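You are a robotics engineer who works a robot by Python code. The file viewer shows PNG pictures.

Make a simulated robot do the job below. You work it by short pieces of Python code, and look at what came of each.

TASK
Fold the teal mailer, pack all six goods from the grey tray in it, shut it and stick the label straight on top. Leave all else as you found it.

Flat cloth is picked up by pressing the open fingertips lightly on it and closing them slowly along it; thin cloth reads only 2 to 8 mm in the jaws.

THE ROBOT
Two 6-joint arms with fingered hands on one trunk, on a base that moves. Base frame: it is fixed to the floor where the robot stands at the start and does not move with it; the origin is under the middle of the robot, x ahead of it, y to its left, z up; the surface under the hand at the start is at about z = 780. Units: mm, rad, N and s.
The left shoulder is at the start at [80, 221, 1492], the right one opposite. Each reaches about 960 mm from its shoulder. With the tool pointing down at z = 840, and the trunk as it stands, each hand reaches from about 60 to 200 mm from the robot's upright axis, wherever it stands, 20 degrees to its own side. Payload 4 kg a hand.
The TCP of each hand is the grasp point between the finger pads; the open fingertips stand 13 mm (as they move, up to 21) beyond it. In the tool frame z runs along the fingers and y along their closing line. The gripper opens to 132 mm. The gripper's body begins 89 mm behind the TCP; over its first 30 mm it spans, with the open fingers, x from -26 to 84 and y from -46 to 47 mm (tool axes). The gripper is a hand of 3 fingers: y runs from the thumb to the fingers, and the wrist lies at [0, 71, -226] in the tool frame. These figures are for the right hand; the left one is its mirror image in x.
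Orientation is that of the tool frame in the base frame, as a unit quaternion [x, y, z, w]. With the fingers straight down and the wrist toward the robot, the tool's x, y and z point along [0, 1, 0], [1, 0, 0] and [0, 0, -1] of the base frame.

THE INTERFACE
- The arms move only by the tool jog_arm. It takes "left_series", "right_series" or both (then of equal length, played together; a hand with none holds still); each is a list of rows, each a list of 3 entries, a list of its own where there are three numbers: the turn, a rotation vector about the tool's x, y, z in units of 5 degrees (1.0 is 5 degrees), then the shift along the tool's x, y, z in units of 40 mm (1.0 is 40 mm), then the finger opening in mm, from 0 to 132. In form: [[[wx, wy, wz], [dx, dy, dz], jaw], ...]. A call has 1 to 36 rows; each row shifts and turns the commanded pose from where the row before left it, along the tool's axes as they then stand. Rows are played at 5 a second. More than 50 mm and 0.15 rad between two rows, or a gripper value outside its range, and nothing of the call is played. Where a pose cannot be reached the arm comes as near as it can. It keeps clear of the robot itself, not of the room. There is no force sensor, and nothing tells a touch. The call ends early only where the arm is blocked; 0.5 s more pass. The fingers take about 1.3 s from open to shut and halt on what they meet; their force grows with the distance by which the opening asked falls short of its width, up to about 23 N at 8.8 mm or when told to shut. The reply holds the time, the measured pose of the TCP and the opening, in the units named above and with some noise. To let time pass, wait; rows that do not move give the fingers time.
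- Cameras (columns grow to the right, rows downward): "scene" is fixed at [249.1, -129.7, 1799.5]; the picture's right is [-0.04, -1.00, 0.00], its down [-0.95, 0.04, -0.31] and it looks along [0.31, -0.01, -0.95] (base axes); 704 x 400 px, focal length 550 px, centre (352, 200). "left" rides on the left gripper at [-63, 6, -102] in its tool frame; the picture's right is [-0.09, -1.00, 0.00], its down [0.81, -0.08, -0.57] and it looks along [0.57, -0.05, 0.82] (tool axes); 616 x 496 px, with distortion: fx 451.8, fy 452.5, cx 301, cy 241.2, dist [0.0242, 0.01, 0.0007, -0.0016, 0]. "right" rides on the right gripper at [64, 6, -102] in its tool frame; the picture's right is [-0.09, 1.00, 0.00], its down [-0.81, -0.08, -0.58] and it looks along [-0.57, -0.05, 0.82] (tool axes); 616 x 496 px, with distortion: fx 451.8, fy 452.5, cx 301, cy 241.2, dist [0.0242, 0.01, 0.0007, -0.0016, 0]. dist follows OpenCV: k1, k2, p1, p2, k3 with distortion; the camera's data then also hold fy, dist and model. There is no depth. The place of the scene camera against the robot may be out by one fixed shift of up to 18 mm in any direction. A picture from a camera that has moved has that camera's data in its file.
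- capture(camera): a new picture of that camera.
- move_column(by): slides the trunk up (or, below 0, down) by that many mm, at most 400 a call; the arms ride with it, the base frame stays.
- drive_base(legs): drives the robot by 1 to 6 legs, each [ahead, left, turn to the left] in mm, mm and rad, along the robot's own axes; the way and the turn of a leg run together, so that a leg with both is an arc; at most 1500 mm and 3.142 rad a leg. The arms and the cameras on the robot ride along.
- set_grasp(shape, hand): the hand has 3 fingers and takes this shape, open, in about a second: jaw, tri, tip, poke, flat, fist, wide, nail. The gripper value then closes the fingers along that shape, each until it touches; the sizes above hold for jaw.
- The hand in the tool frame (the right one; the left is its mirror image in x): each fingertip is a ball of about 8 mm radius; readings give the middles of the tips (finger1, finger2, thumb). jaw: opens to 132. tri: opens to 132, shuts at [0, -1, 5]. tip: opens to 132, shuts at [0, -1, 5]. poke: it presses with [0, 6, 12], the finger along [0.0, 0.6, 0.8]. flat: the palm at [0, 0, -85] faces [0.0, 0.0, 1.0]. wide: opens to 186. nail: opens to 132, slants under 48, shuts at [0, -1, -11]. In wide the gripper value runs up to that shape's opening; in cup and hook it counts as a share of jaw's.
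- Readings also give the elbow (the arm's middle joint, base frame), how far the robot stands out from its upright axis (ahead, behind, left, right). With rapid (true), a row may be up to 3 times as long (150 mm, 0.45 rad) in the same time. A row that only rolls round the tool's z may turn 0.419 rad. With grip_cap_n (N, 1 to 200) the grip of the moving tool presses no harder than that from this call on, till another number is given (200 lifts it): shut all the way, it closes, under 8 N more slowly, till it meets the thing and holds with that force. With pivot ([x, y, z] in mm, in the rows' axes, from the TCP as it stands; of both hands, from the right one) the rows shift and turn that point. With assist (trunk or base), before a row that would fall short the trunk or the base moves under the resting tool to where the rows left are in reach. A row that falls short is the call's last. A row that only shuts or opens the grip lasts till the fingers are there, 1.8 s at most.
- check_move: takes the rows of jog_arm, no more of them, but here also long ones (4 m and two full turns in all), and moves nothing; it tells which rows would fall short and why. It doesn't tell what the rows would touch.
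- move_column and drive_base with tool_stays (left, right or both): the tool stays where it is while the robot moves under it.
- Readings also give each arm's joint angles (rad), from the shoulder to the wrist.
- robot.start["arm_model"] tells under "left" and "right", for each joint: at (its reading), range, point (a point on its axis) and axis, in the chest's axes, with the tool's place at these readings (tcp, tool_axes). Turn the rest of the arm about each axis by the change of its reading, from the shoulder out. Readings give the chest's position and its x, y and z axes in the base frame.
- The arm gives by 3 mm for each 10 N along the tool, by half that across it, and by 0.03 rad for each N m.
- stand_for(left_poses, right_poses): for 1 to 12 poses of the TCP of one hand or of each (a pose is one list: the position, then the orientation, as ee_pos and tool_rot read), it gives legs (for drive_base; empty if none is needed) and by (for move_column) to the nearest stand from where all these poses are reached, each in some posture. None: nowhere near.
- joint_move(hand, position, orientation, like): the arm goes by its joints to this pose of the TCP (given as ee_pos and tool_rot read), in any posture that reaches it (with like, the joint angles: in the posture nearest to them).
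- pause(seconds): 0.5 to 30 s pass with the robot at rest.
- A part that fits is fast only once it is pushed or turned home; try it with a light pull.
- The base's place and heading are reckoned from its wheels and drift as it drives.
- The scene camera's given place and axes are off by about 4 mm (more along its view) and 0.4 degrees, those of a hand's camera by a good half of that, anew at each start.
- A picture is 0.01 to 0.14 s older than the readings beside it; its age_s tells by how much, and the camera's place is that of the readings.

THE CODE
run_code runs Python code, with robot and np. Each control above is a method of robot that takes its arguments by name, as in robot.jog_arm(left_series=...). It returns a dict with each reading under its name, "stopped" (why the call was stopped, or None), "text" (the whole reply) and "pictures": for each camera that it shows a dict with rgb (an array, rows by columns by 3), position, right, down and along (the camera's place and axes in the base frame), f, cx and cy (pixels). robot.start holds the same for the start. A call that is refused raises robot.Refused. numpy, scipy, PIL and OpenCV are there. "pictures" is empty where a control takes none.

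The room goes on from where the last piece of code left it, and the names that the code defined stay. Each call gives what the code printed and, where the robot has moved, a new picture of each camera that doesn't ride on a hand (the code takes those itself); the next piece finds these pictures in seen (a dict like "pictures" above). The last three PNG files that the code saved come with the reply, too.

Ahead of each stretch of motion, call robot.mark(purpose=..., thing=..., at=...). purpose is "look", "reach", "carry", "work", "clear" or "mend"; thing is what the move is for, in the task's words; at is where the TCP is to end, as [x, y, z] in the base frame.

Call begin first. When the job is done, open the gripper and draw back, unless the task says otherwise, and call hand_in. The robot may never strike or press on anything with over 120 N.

Request:
begin()

```text
The code runs in /workdir/runs/start0.
t: 0.0
left_ee_pos: [601.6, 220.3, 877.7]
left_tool_rot: [0.708, 0.707, -0.001, -0.001]
left_width: 131.9
left_shape: jaw
left_fingertips: [[-11.7, 73.9, 4.7], [11.7, 73.8, 4.7], [0.1, -75.0, 4.9]]
left_joint angles: [0.0, 0.681, 0.0, 0.646, 0.0, -2.023, 0.0]
left_elbow: [347.4, 219.8, 1225.6]
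right_ee_pos: [564.7, -40.1, 878.3]
right_tool_rot: [0.707, 0.707, -0.001, 0.0]
right_width: 131.9
right_shape: jaw
right_fingertips: [[11.5, 74.4, 5.6], [-12.2, 74.7, 5.5], [0.0, -74.8, 4.1]]
right_joint angles: [-0.316, 0.642, 0.0, 0.717, 0.223, -2.021, 0.344]
right_elbow: [324.0, -141.8, 1212.8]
trunk travel left (down, up): [-744.0, 96.0]
robot x, y, heading: [2.0, -1.8, -0.002]
stands out: [727.0, 290.0, 293.0, 310.0]
chest position: [4.8, -0.4, 1491.2]
chest axes: [[1.0, 0.0, -0.0035], [0.0, 1.0, -0.0005], [0.0035, 0.0005, 1.0]]
at 0 s; pictures: scene
```

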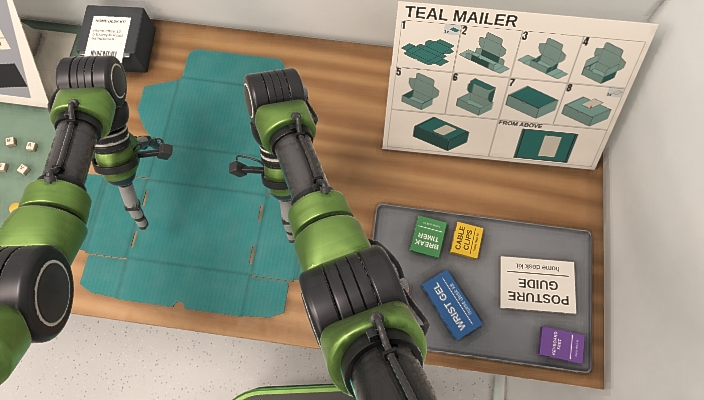

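```python
from PIL import Image
import json
print(robot.start.keys())
for k,v in robot.start.items():
    if k not in ('pictures','text'): print(k, v)
P={}
for c in ['scene','left','right']:
    r=robot.capture(camera=c)
    p=r['pictures'][c]; P[c]=p
    print(c,{k:v for k,v in p.items() if k!='rgb'})
    im=Image.fromarray(p['rgb'])
    if c=='scene': im=im.resize((im.width*2,im.height*2),Image.LANCZOS)
    im.save(f'{c}.png')
```

```text
dict_keys(['stopped', 'text', 't', 'left_ee_pos', 'left_tool_rot', 'left_width', 'left_shape', 'left_fingertips', 'left_joint angles', 'left_elbow', 'right_ee_pos', 'right_tool_rot', 'right_width', 'right_shape', 'right_fingertips', 'right_joint angles', 'right_elbow', 'trunk travel left (down, up)', 'robot x, y, heading', 'stands out', 'chest position', 'chest axes', 'pictures', 'arm_model'])
stopped None
t 0.0
left_ee_pos [601.6, 220.3, 877.7]
left_tool_rot [0.708, 0.707, -0.001, -0.001]
left_width 131.9
left_shape jaw
left_fingertips [[-11.7, 73.9, 4.7], [11.7, 73.8, 4.7], [0.1, -75.0, 4.9]]
left_joint angles [0.0, 0.681, 0.0, 0.646, 0.0, -2.023, 0.0]
left_elbow [347.4, 219.8, 1225.6]
right_ee_pos [564.7, -40.1, 878.3]
right_tool_rot [0.707, 0.707, -0.001, 0.0]
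right_width 131.9
right_shape jaw
right_fingertips [[11.5, 74.4, 5.6], [-12.2, 74.7, 5.5], [0.0, -74.8, 4.1]]
right_joint angles [-0.316, 0.642, 0.0, 0.717, 0.223, -2.021, 0.344]
right_elbow [324.0, -141.8, 1212.8]
trunk travel left (down, up) [-744.0, 96.0]
robot x, y, heading [2.0, -1.8, -0.002]
stands out [727.0, 290.0, 293.0, 310.0]
chest position [4.8, -0.4, 1491.2]
chest axes [[1.0, 0.0, -0.0035], [0.0, 1.0, -0.0005], [0.0035, 0.0005, 1.0]]
arm_model {'left': {'at': [0.0, 0.68085, 0.0, 0.64525, 0.0, -2.02249, 0.0], 'range': [[-1.8675, 1.8675], [-1.15192, 2.16421], [0.0, 0.0], [0.03491, 2.56563], [-2.86234, 2.86234], [-2.00713, 2.00713], [-3.00197, 3.00197]], 'point': [[74.5, 220.0, 104.1], [74.8, 220.1, 0.5], [145.9, 220.1, -86.7], [341.3, 220.2, -266.1], [438.5, 220.2, -329.1], [664.3, 220.3, -384.6], [619.6, 220.3, -438.5]], 'axis': [[-0.0035, -0.0005, 1.0], [0.0, -1.0, -0.0005], [0.0, 0.0, 0.0], [0.0, -1.0, -0.0005], [-0.971, -0.0001, 0.2389], [0.0, -1.0, -0.0005], [0.6388, -0.0004, 0.7694]], 'slides': [False, False, False, False, False, False, False], 'tcp': [594.8, 220.4, -610.6], 'tool_axes': [[0.0, 1.0, 0.0005], [1.0, 0.0, 0.0052], [0.0052, 0.0005, -1.0]]}, 'right': {'at': [-0.31573, 0.64298, 0.0, 0.71646, 0.22288, -2.02057, 0.344], 'range': [[-1.8675, 1.8675], [-1.15192, 2.16421], [0.0, 0.0], [0.03491, 2.56563], [-2.86234, 2.86234], [-2.00713, 2.00713], [-3.00197, 3.00197]], 'point': [[74.5, -221.6, 103.9], [74.8, -221.6, 0.3], [139.3, -200.6, -89.5], [318.4, -142.2, -276.2], [412.7, -111.4, -335.9], [629.1, -40.7, -383.9], [584.4, -40.7, -437.7]], 'axis': [[0.0035, 0.0005, -1.0], [0.3106, -0.9506, 0.0006], [0.0, 0.0, 0.0], [0.3106, -0.9506, 0.0006], [0.9301, 0.3038, -0.2063], [0.2596, -0.9413, -0.2157], [-0.6382, 0.0004, -0.7698]], 'slides': [False, False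, False, False, False, False, False], 'tcp': [559.7, -40.6, -609.9], 'tool_axes': [[0.0, 1.0, 0.0004], [1.0, 0.0, 0.0059], [0.0059, 0.0004, -1.0]]}}
scene {'position': array([ 249.1, -129.7, 1799.5]), 'right': array([-0.0413, -0.9991,  0.    ]), 'down': array([-0.95  ,  0.0393, -0.3097]), 'along': array([ 0.3094, -0.0128, -0.9508]), 'f': 549.5, 'cx': 352.0, 'cy': 200.0, 'age_s': 0.132}
left {'position': array([607.1, 156.3, 978.2]), 'right': array([-0.9957, -0.0929,  0.0015]), 'down': array([-0.0751,  0.8152,  0.5743]), 'along': array([-0.0545,  0.5718, -0.8186]), 'f': 451.8, 'cx': 301.0, 'cy': 241.2, 'fy': 452.5, 'dist': array([ 0.0242,  0.01  ,  0.0007, -0.0016,  0.    ]), 'model': 'radial', 'age_s': 0.122}
right {'position': array([571.8,  23.8, 980.3]), 'right': array([ 0.9958, -0.0918, -0.0015]), 'down': array([-0.0743, -0.8141,  0.5758]), 'along': array([-0.0541, -0.5733, -0.8175]), 'f': 451.8, 'cx': 301.0, 'cy': 241.2, 'fy': 452.5, 'dist': array([ 0.0242,  0.01  ,  0.0007, -0.0016,  0.    ]), 'model': 'radial', 'age_s': 0.111}
at 0 s; pictures: scene.png, left.png, right.png
```

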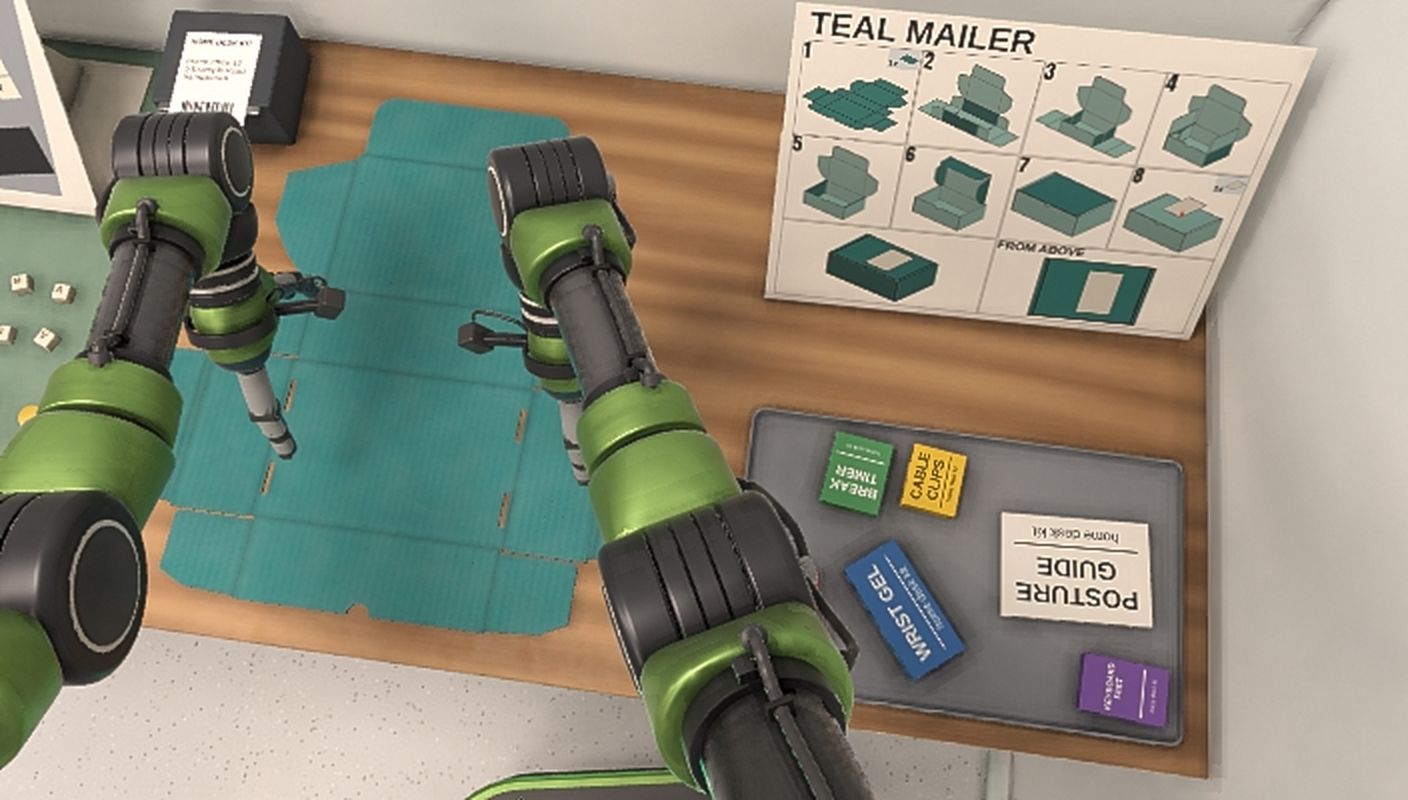

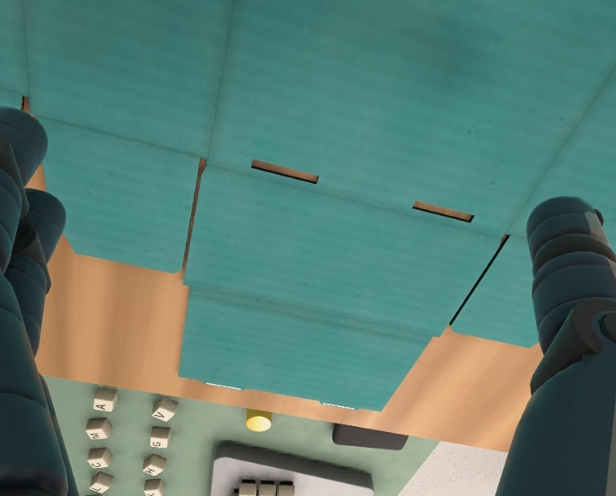

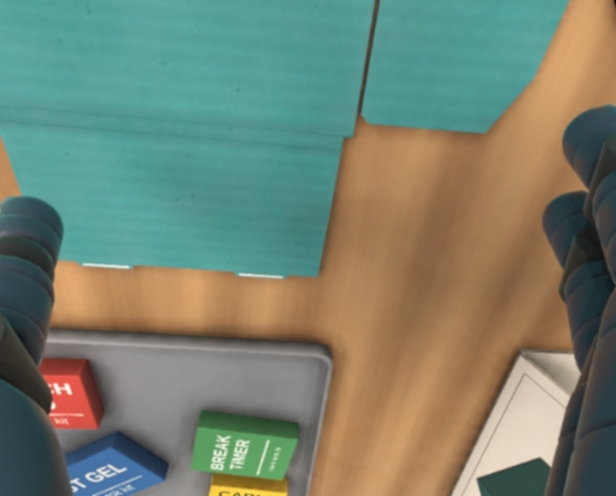

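```python
import cv2
ims=[robot.capture(camera='scene')['pictures']['scene']['rgb'].astype(float) for i in range(8)]
S0=np.mean(ims,0)
def crop(a,box,s,name):
    im=Image.fromarray(np.clip(a,0,255).astype(np.uint8)).crop(box)
    im=im.resize((int(im.width*s),int(im.height*s)),Image.BICUBIC); im.save(name)
crop(S0,(380,0,665,175),5.5,'a.png')
crop(S0,(40,0,200,110),8,'b.png')
crop(S0,(60,40,320,330),4.5,'c.png')
```

```text
at 0 s; pictures: a.png, b.png, c.png
```

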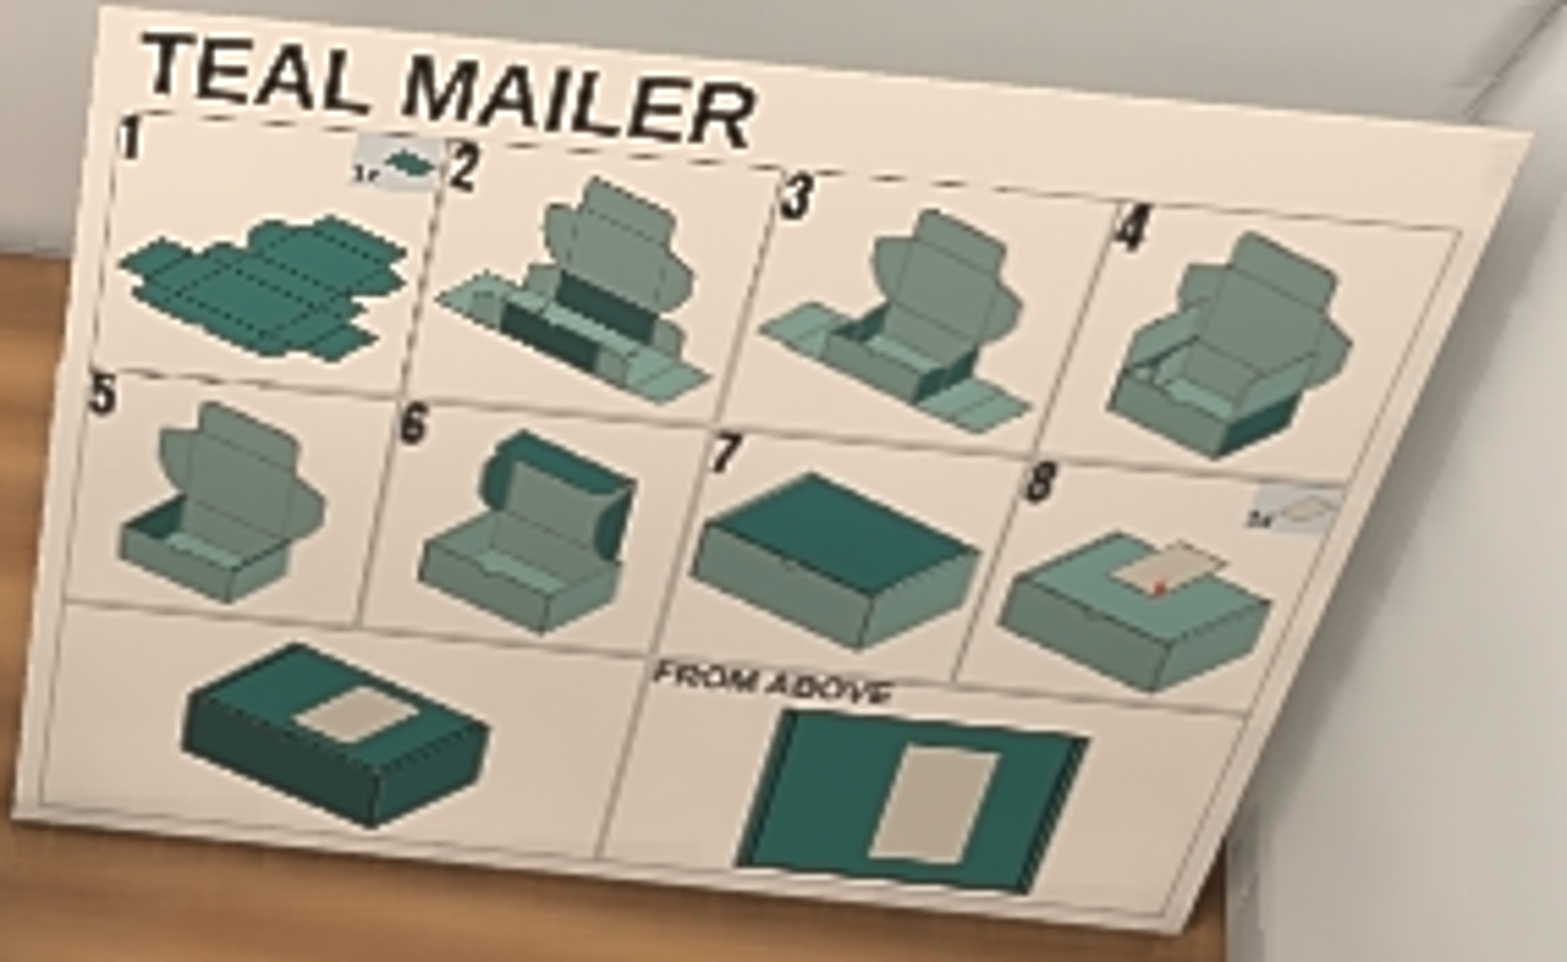

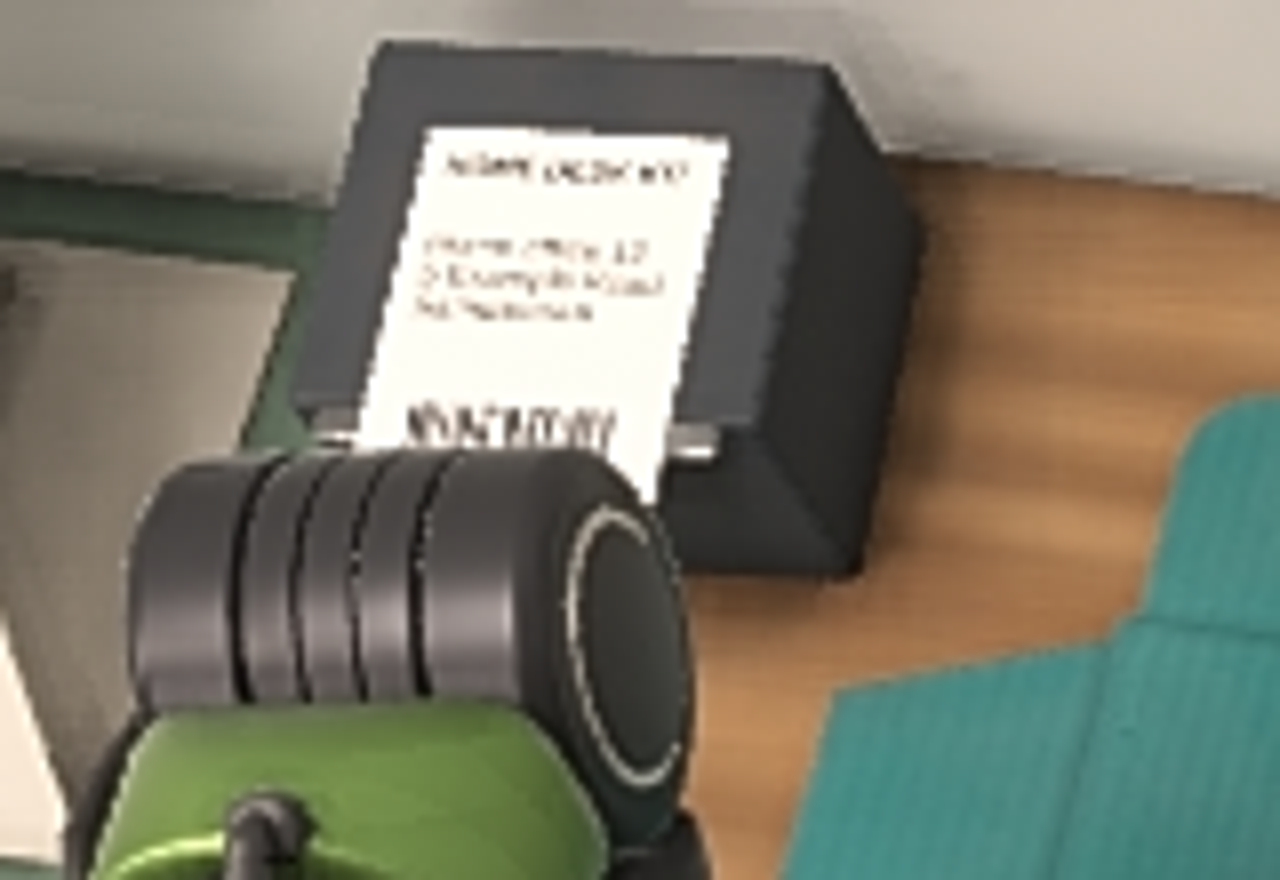

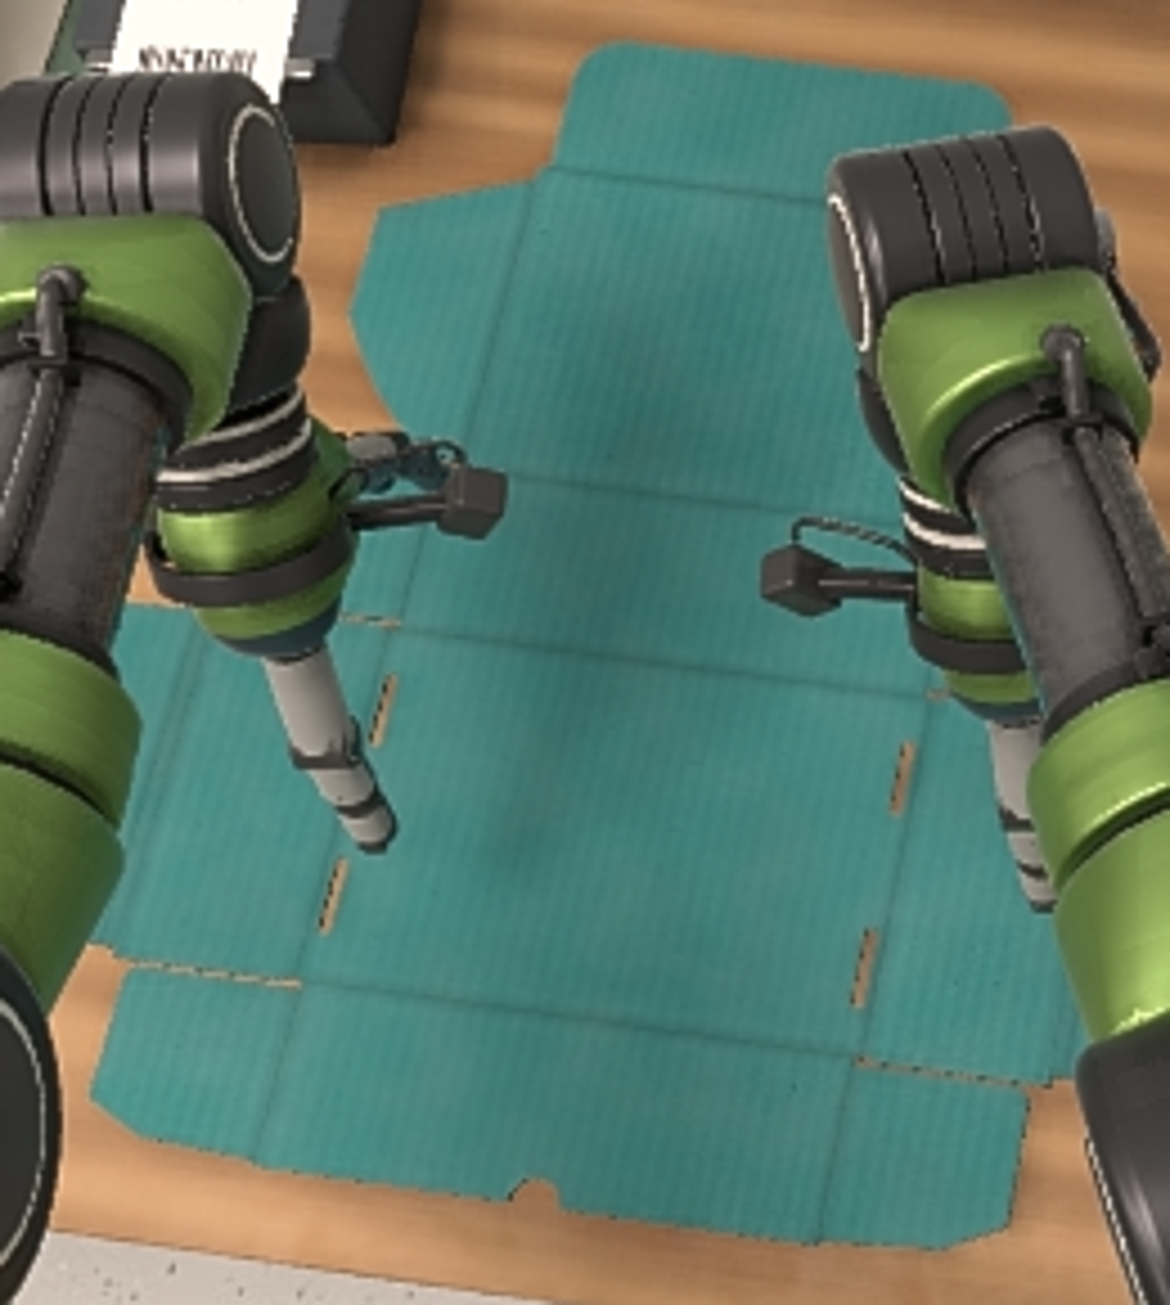

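```python
from PIL import ImageDraw
from scipy.spatial.transform import Rotation as Rot
def proj(p,X):
    X=np.asarray(X,float); d=X-p['position']
    x=d@p['right']; y=d@p['down']; z=d@p['along']
    x=x/z; y=y/z
    if 'dist' in p:
        k1,k2,p1,p2,k3=p['dist']; r2=x*x+y*y
        f=1+k1*r2+k2*r2*r2+k3*r2**3
        x,y=x*f+2*p1*x*y+p2*(r2+2*x*x), y*f+p1*(r2+2*y*y)+2*p2*x*y
    u=p['f']*x+p['cx']; v=p.get('fy',p['f'])*y+p['cy']
    u=np.where(z>1,u,-1e4)
    return np.stack([u,v],-1)
def ray(p,u,v):
    x=(u-p['cx'])/p['f']; y=(v-p['cy'])/p.get('fy',p['f'])
    if 'dist' in p:
        x,y=cv2.undistortPoints(np.array([[[x,y]]],float),np.eye(3),np.array(p['dist']))[0,0]
    d=x*p['right']+y*p['down']+p['along']; return d/np.linalg.norm(d)
def hit(p,u,v,z):
    d=ray(p,u,v); return p['position']+d*(z-p['position'][2])/d[2]
def tri(obs):
    A=np.zeros((3,3)); b=np.zeros(3)
    for p,u,v in obs:
        d=ray(p,u,v); M=np.eye(3)-np.outer(d,d); A+=M; b+=M@p['position']
    X=np.linalg.solve(A,b)
    return X,[np.round(proj(p,X)-[u,v],1) for p,u,v in obs]
def rect(p,x0,x1,y0,y1,z,s,name=None,rgb=None,grid=50):
    H=int((x1-x0)*s); W=int((y1-y0)*s)
    xs=x1-(np.arange(H)+.5)/s; ys=y1-(np.arange(W)+.5)/s
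    X=np.stack(np.broadcast_arrays(xs[:,None],ys[None,:],np.full((1,1),z)),-1)
    uv=proj(p,X).astype(np.float32)-0.5
    src=(p['rgb'] if rgb is None else rgb).astype(np.float32)
    o=cv2.remap(src,uv[...,0],uv[...,1],cv2.INTER_CUBIC)
    im=Image.fromarray(np.clip(o,0,255).astype(np.uint8)); 
    if grid:
        d=ImageDraw.Draw(im)
        for x in np.arange(np.ceil(x0/grid)*grid,x1,grid):
            d.text((2,(x1-x)*s),str(int(x)),fill=(255,255,0))
            for y in np.arange(np.ceil(y0/grid)*grid,y1,grid):
                cx,cy=(y1-y)*s,(x1-x)*s
                d.line([cx-3,cy,cx+3,cy],fill=(255,0,0)); d.line([cx,cy-3,cx,cy+3],fill=(255,0,0))
        for y in np.arange(np.ceil(y0/grid)*grid,y1,grid): d.text(((y1-y)*s,2),str(int(y)),fill=(255,255,0))
    if name: im.save(name)
    return im
P0=dict(P)
rect(P0['scene'],300,1050,-650,500,783,1.4,'a.png',S0)
rect(P0['left'],400,800,100,500,783,3,'b.png')
rect(P0['right'],400,800,-350,50,783,3,'c.png')
```

```text
at 0 s; pictures: a.png, b.png, c.png
```

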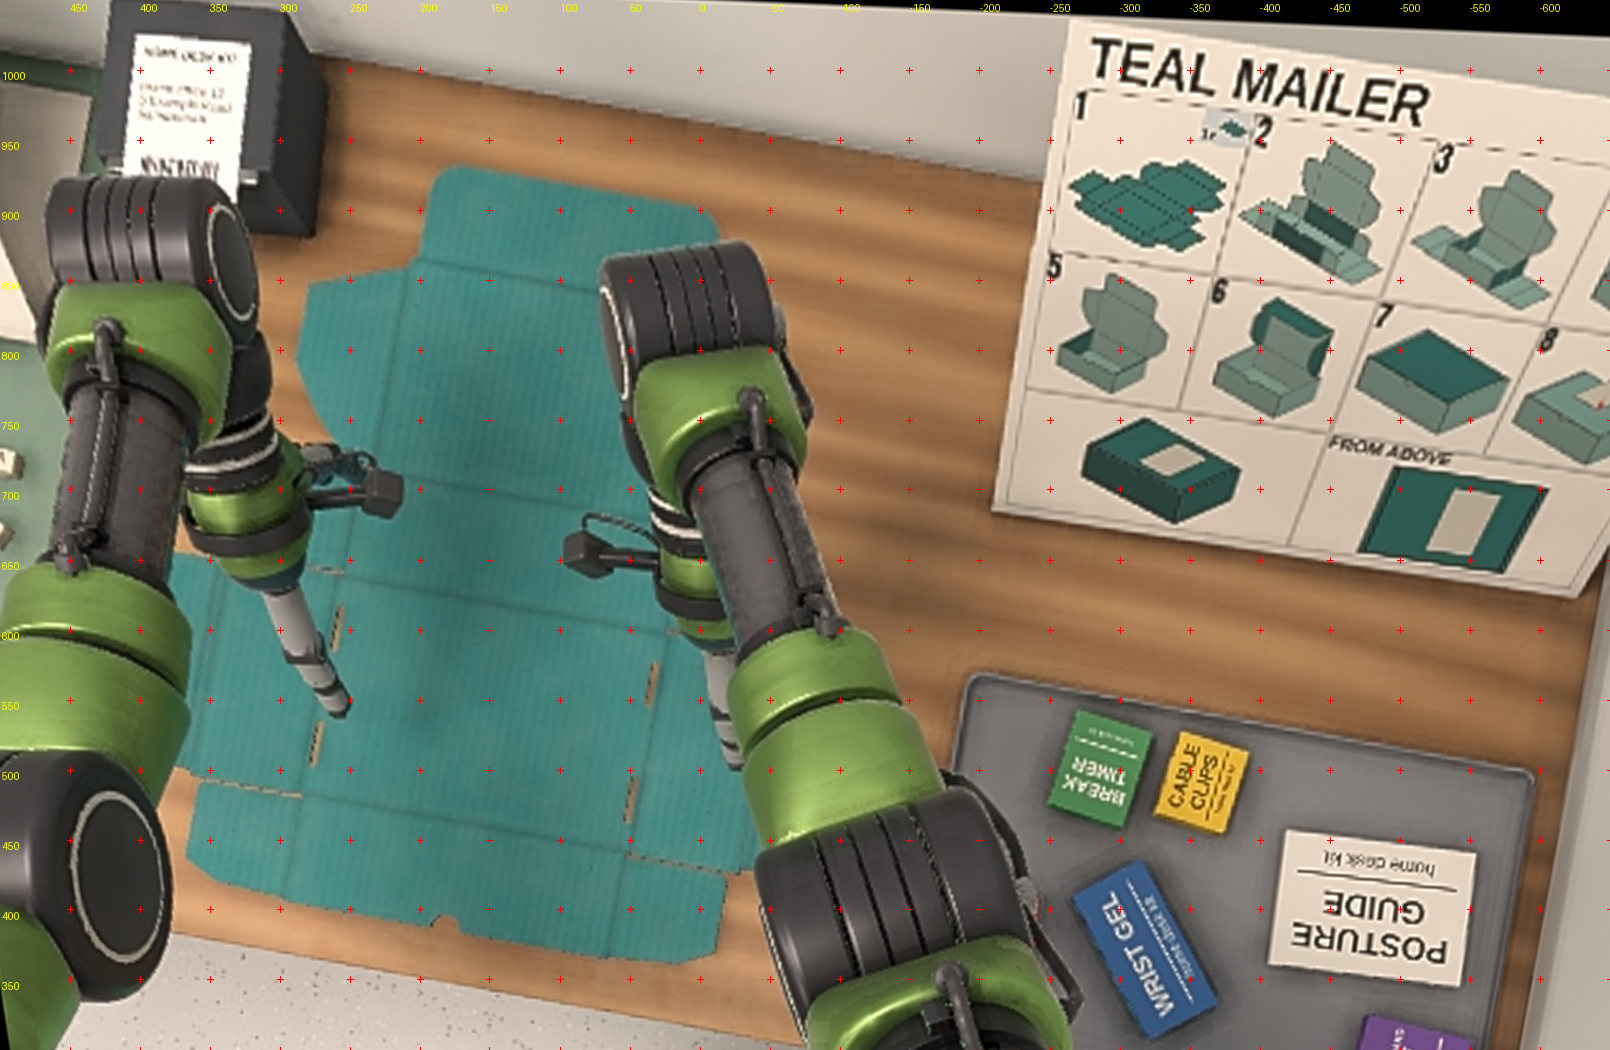

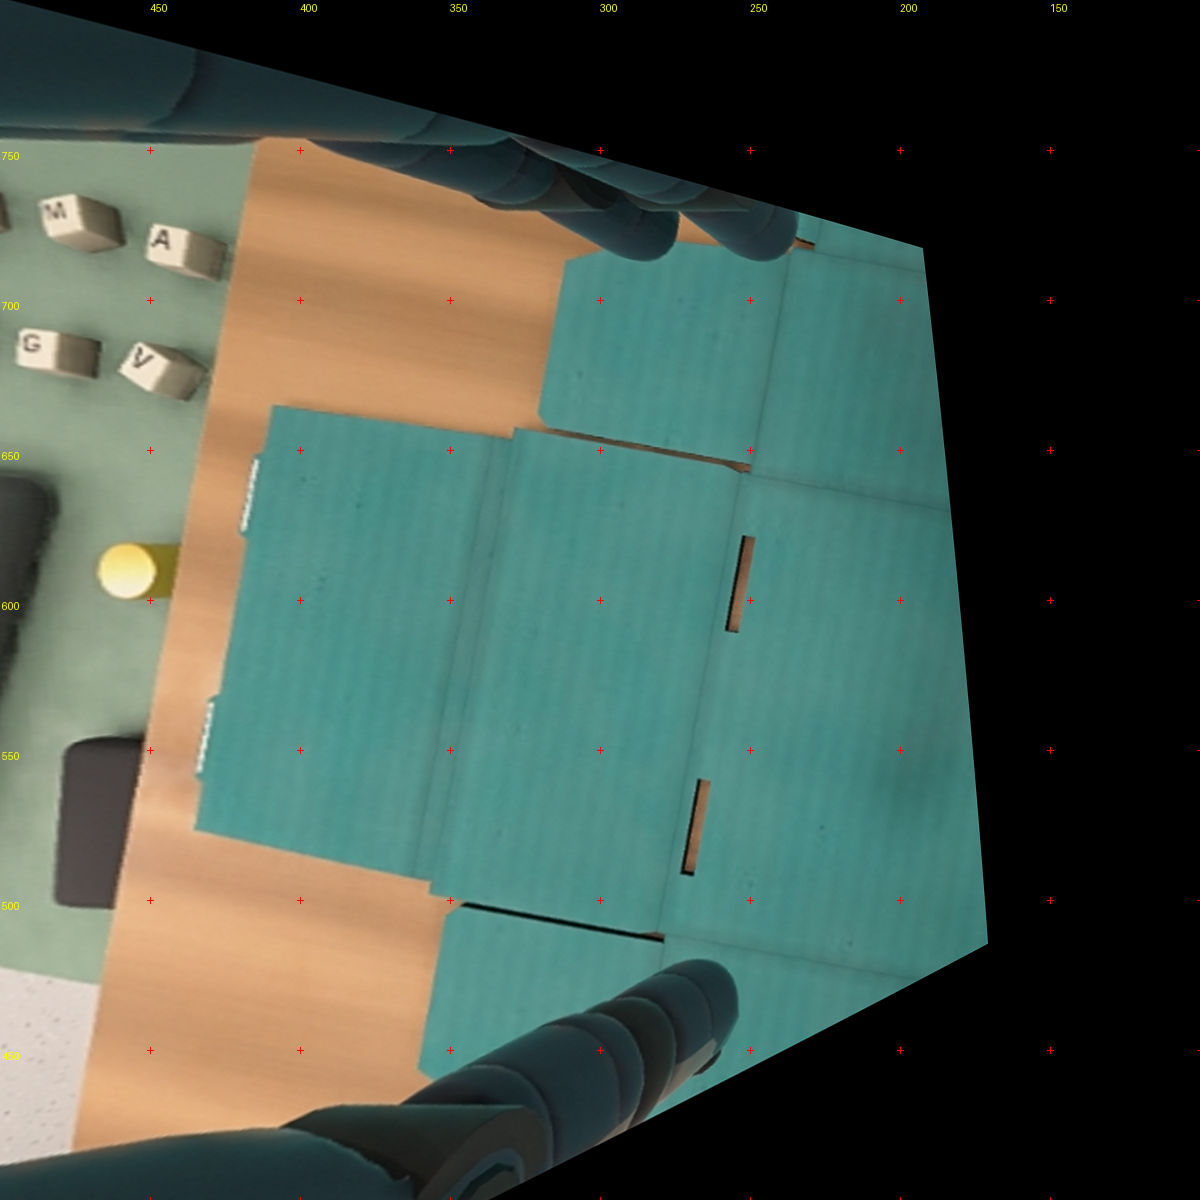

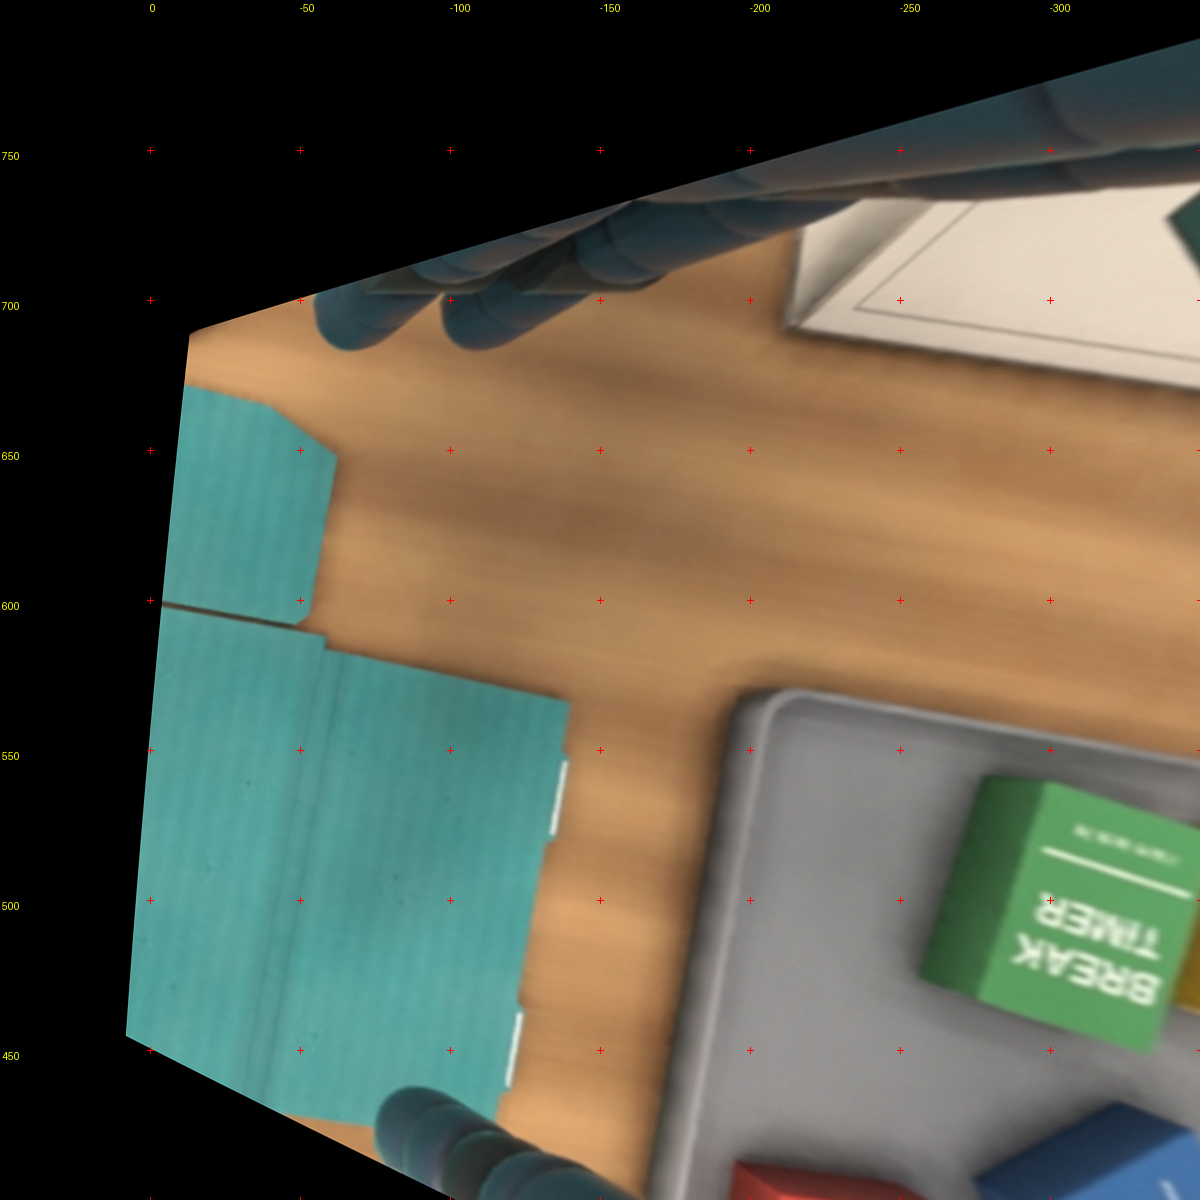

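```python
def cap(c,n=1):
    ps=[robot.capture(camera=c)['pictures'][c] for i in range(n)]
    p=dict(ps[-1]); p['rgb']=np.mean([q['rgb'].astype(np.float32) for q in ps],0)
    for k in ['position','right','down','along']:
        p[k]=np.mean([q[k] for q in ps],0)
    return p
L0=cap('left',6); R0=cap('right',6)
def crop(a,box,s,name,ticks=20,gamma=1.0):
    if isinstance(a,dict): a=a['rgb']
    a=255*(np.clip(a,0,255)/255.)**gamma
    im=Image.fromarray(a.astype(np.uint8)).crop(box)
    im=im.resize((int(im.width*s),int(im.height*s)),Image.BICUBIC)
    if ticks:
        d=ImageDraw.Draw(im)
        for u in range(int(np.ceil(box[0]/ticks)*ticks),box[2],ticks):
            d.line([(u-box[0])*s,0,(u-box[0])*s,6],fill=(255,255,0)); d.text(((u-box[0])*s+2,6),str(u),fill=(255,255,0))
        for v in range(int(np.ceil(box[1]/ticks)*ticks),box[3],ticks):
            d.line([0,(v-box[1])*s,6,(v-box[1])*s],fill=(255,255,0)); d.text((8,(v-box[1])*s-4),str(v),fill=(255,255,0))
    if name: im.save(name)
    return im
crop(L0,(160,140,540,440),4,'a.png')
crop(R0,(0,0,380,300),4,'b.png')
crop(L0,(480,170,616,400),5,'c.png',gamma=0.6)
```

```text
at 0 s; pictures: a.png, b.png, c.png
```

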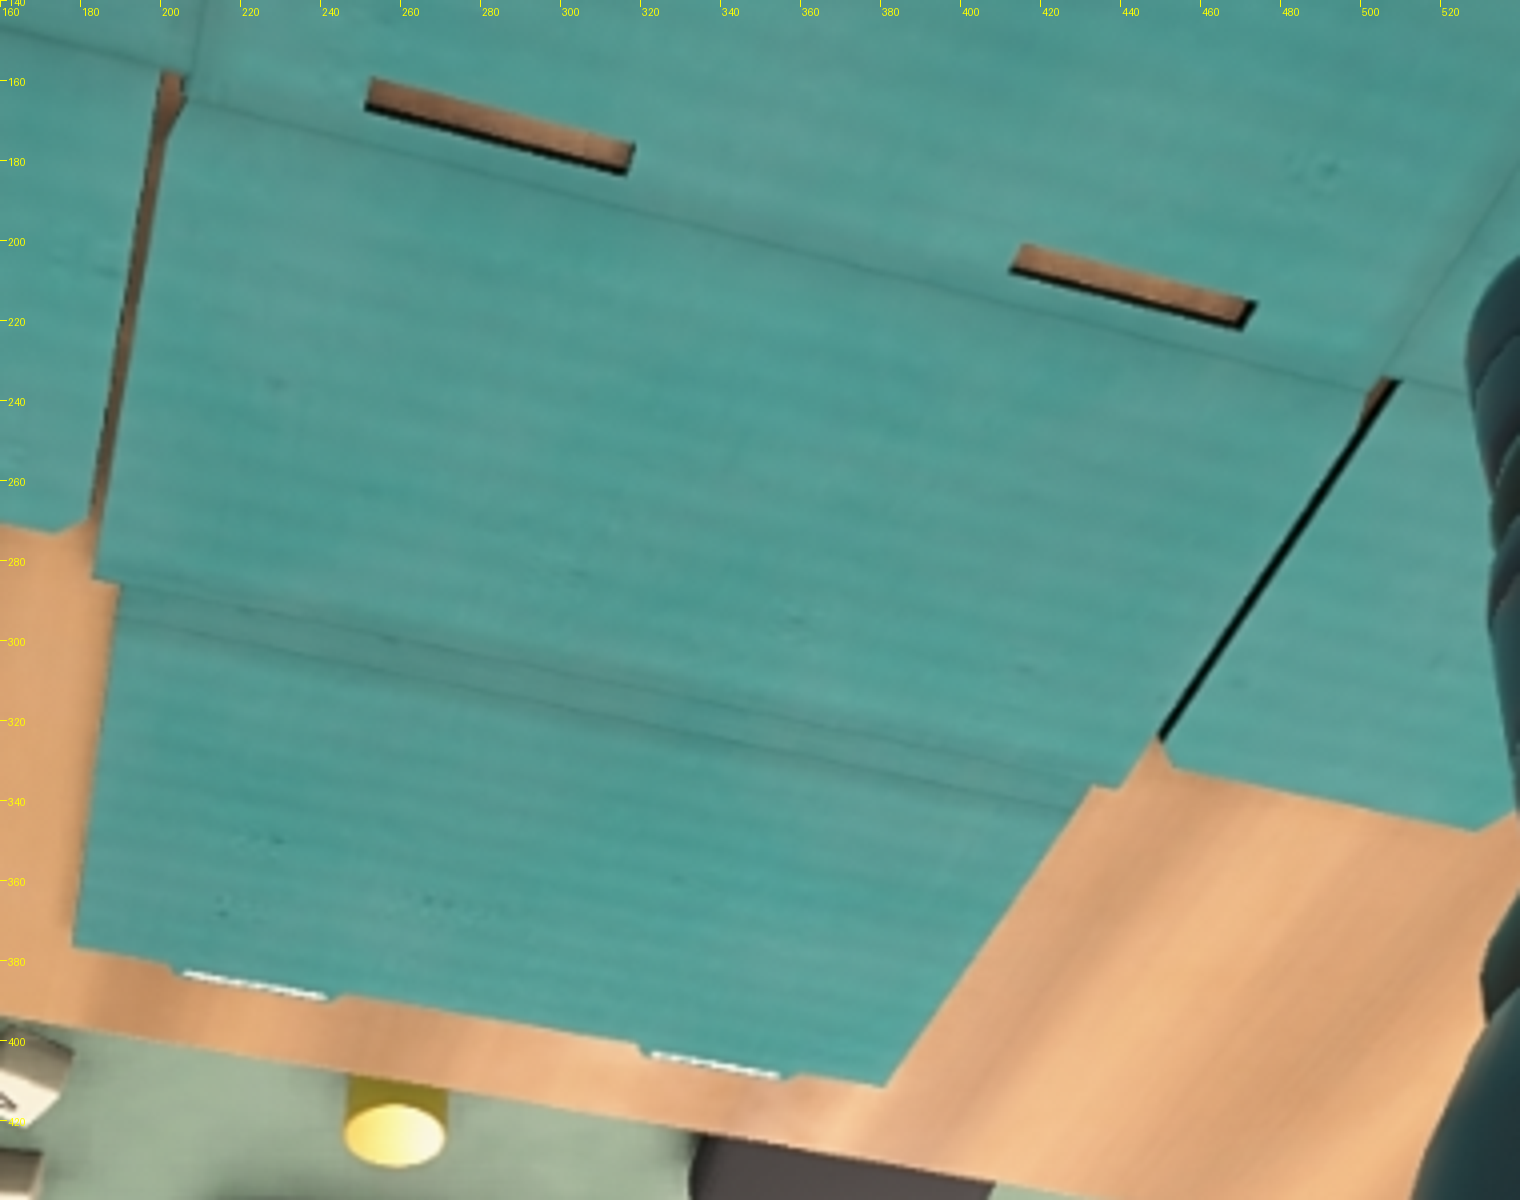

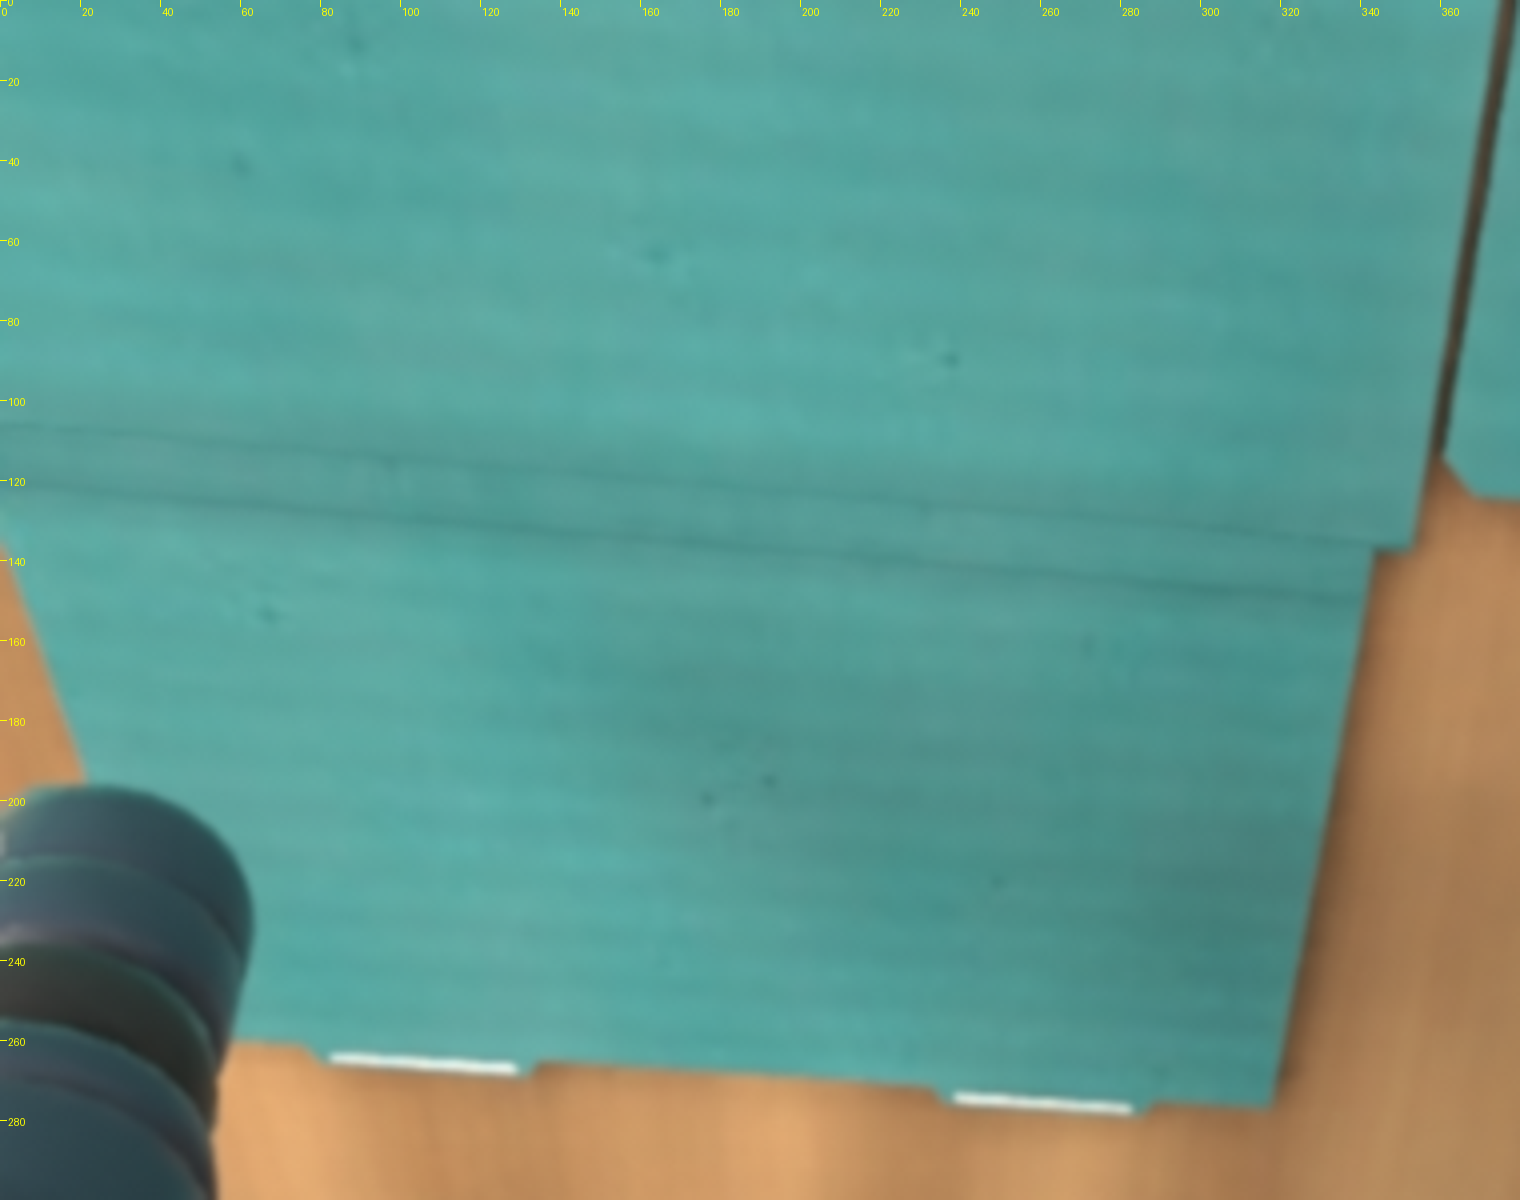

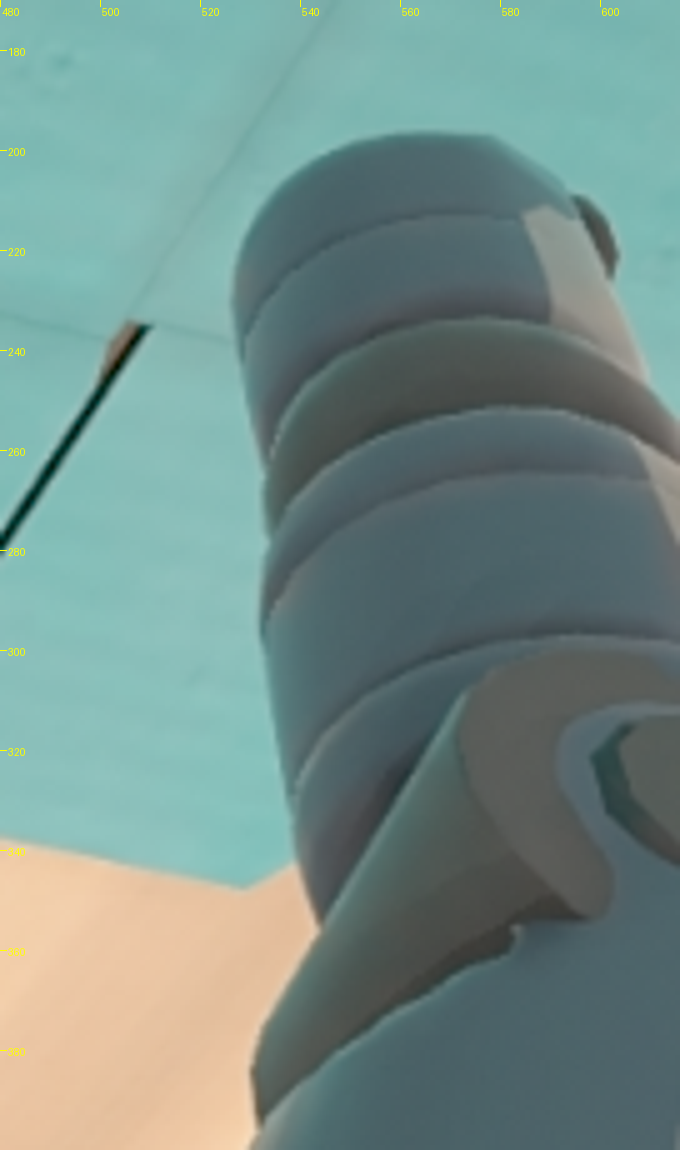

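```python
S0p=cap('scene',12)
crop(S0p,(70,220,190,320),11,'a.png',ticks=10)
crop(S0p,(200,180,310,330),9,'b.png',ticks=10)
crop(S0p,(100,40,300,220),7,'c.png',ticks=10)
```

```text
at 0 s; pictures: a.png, b.png, c.png
```

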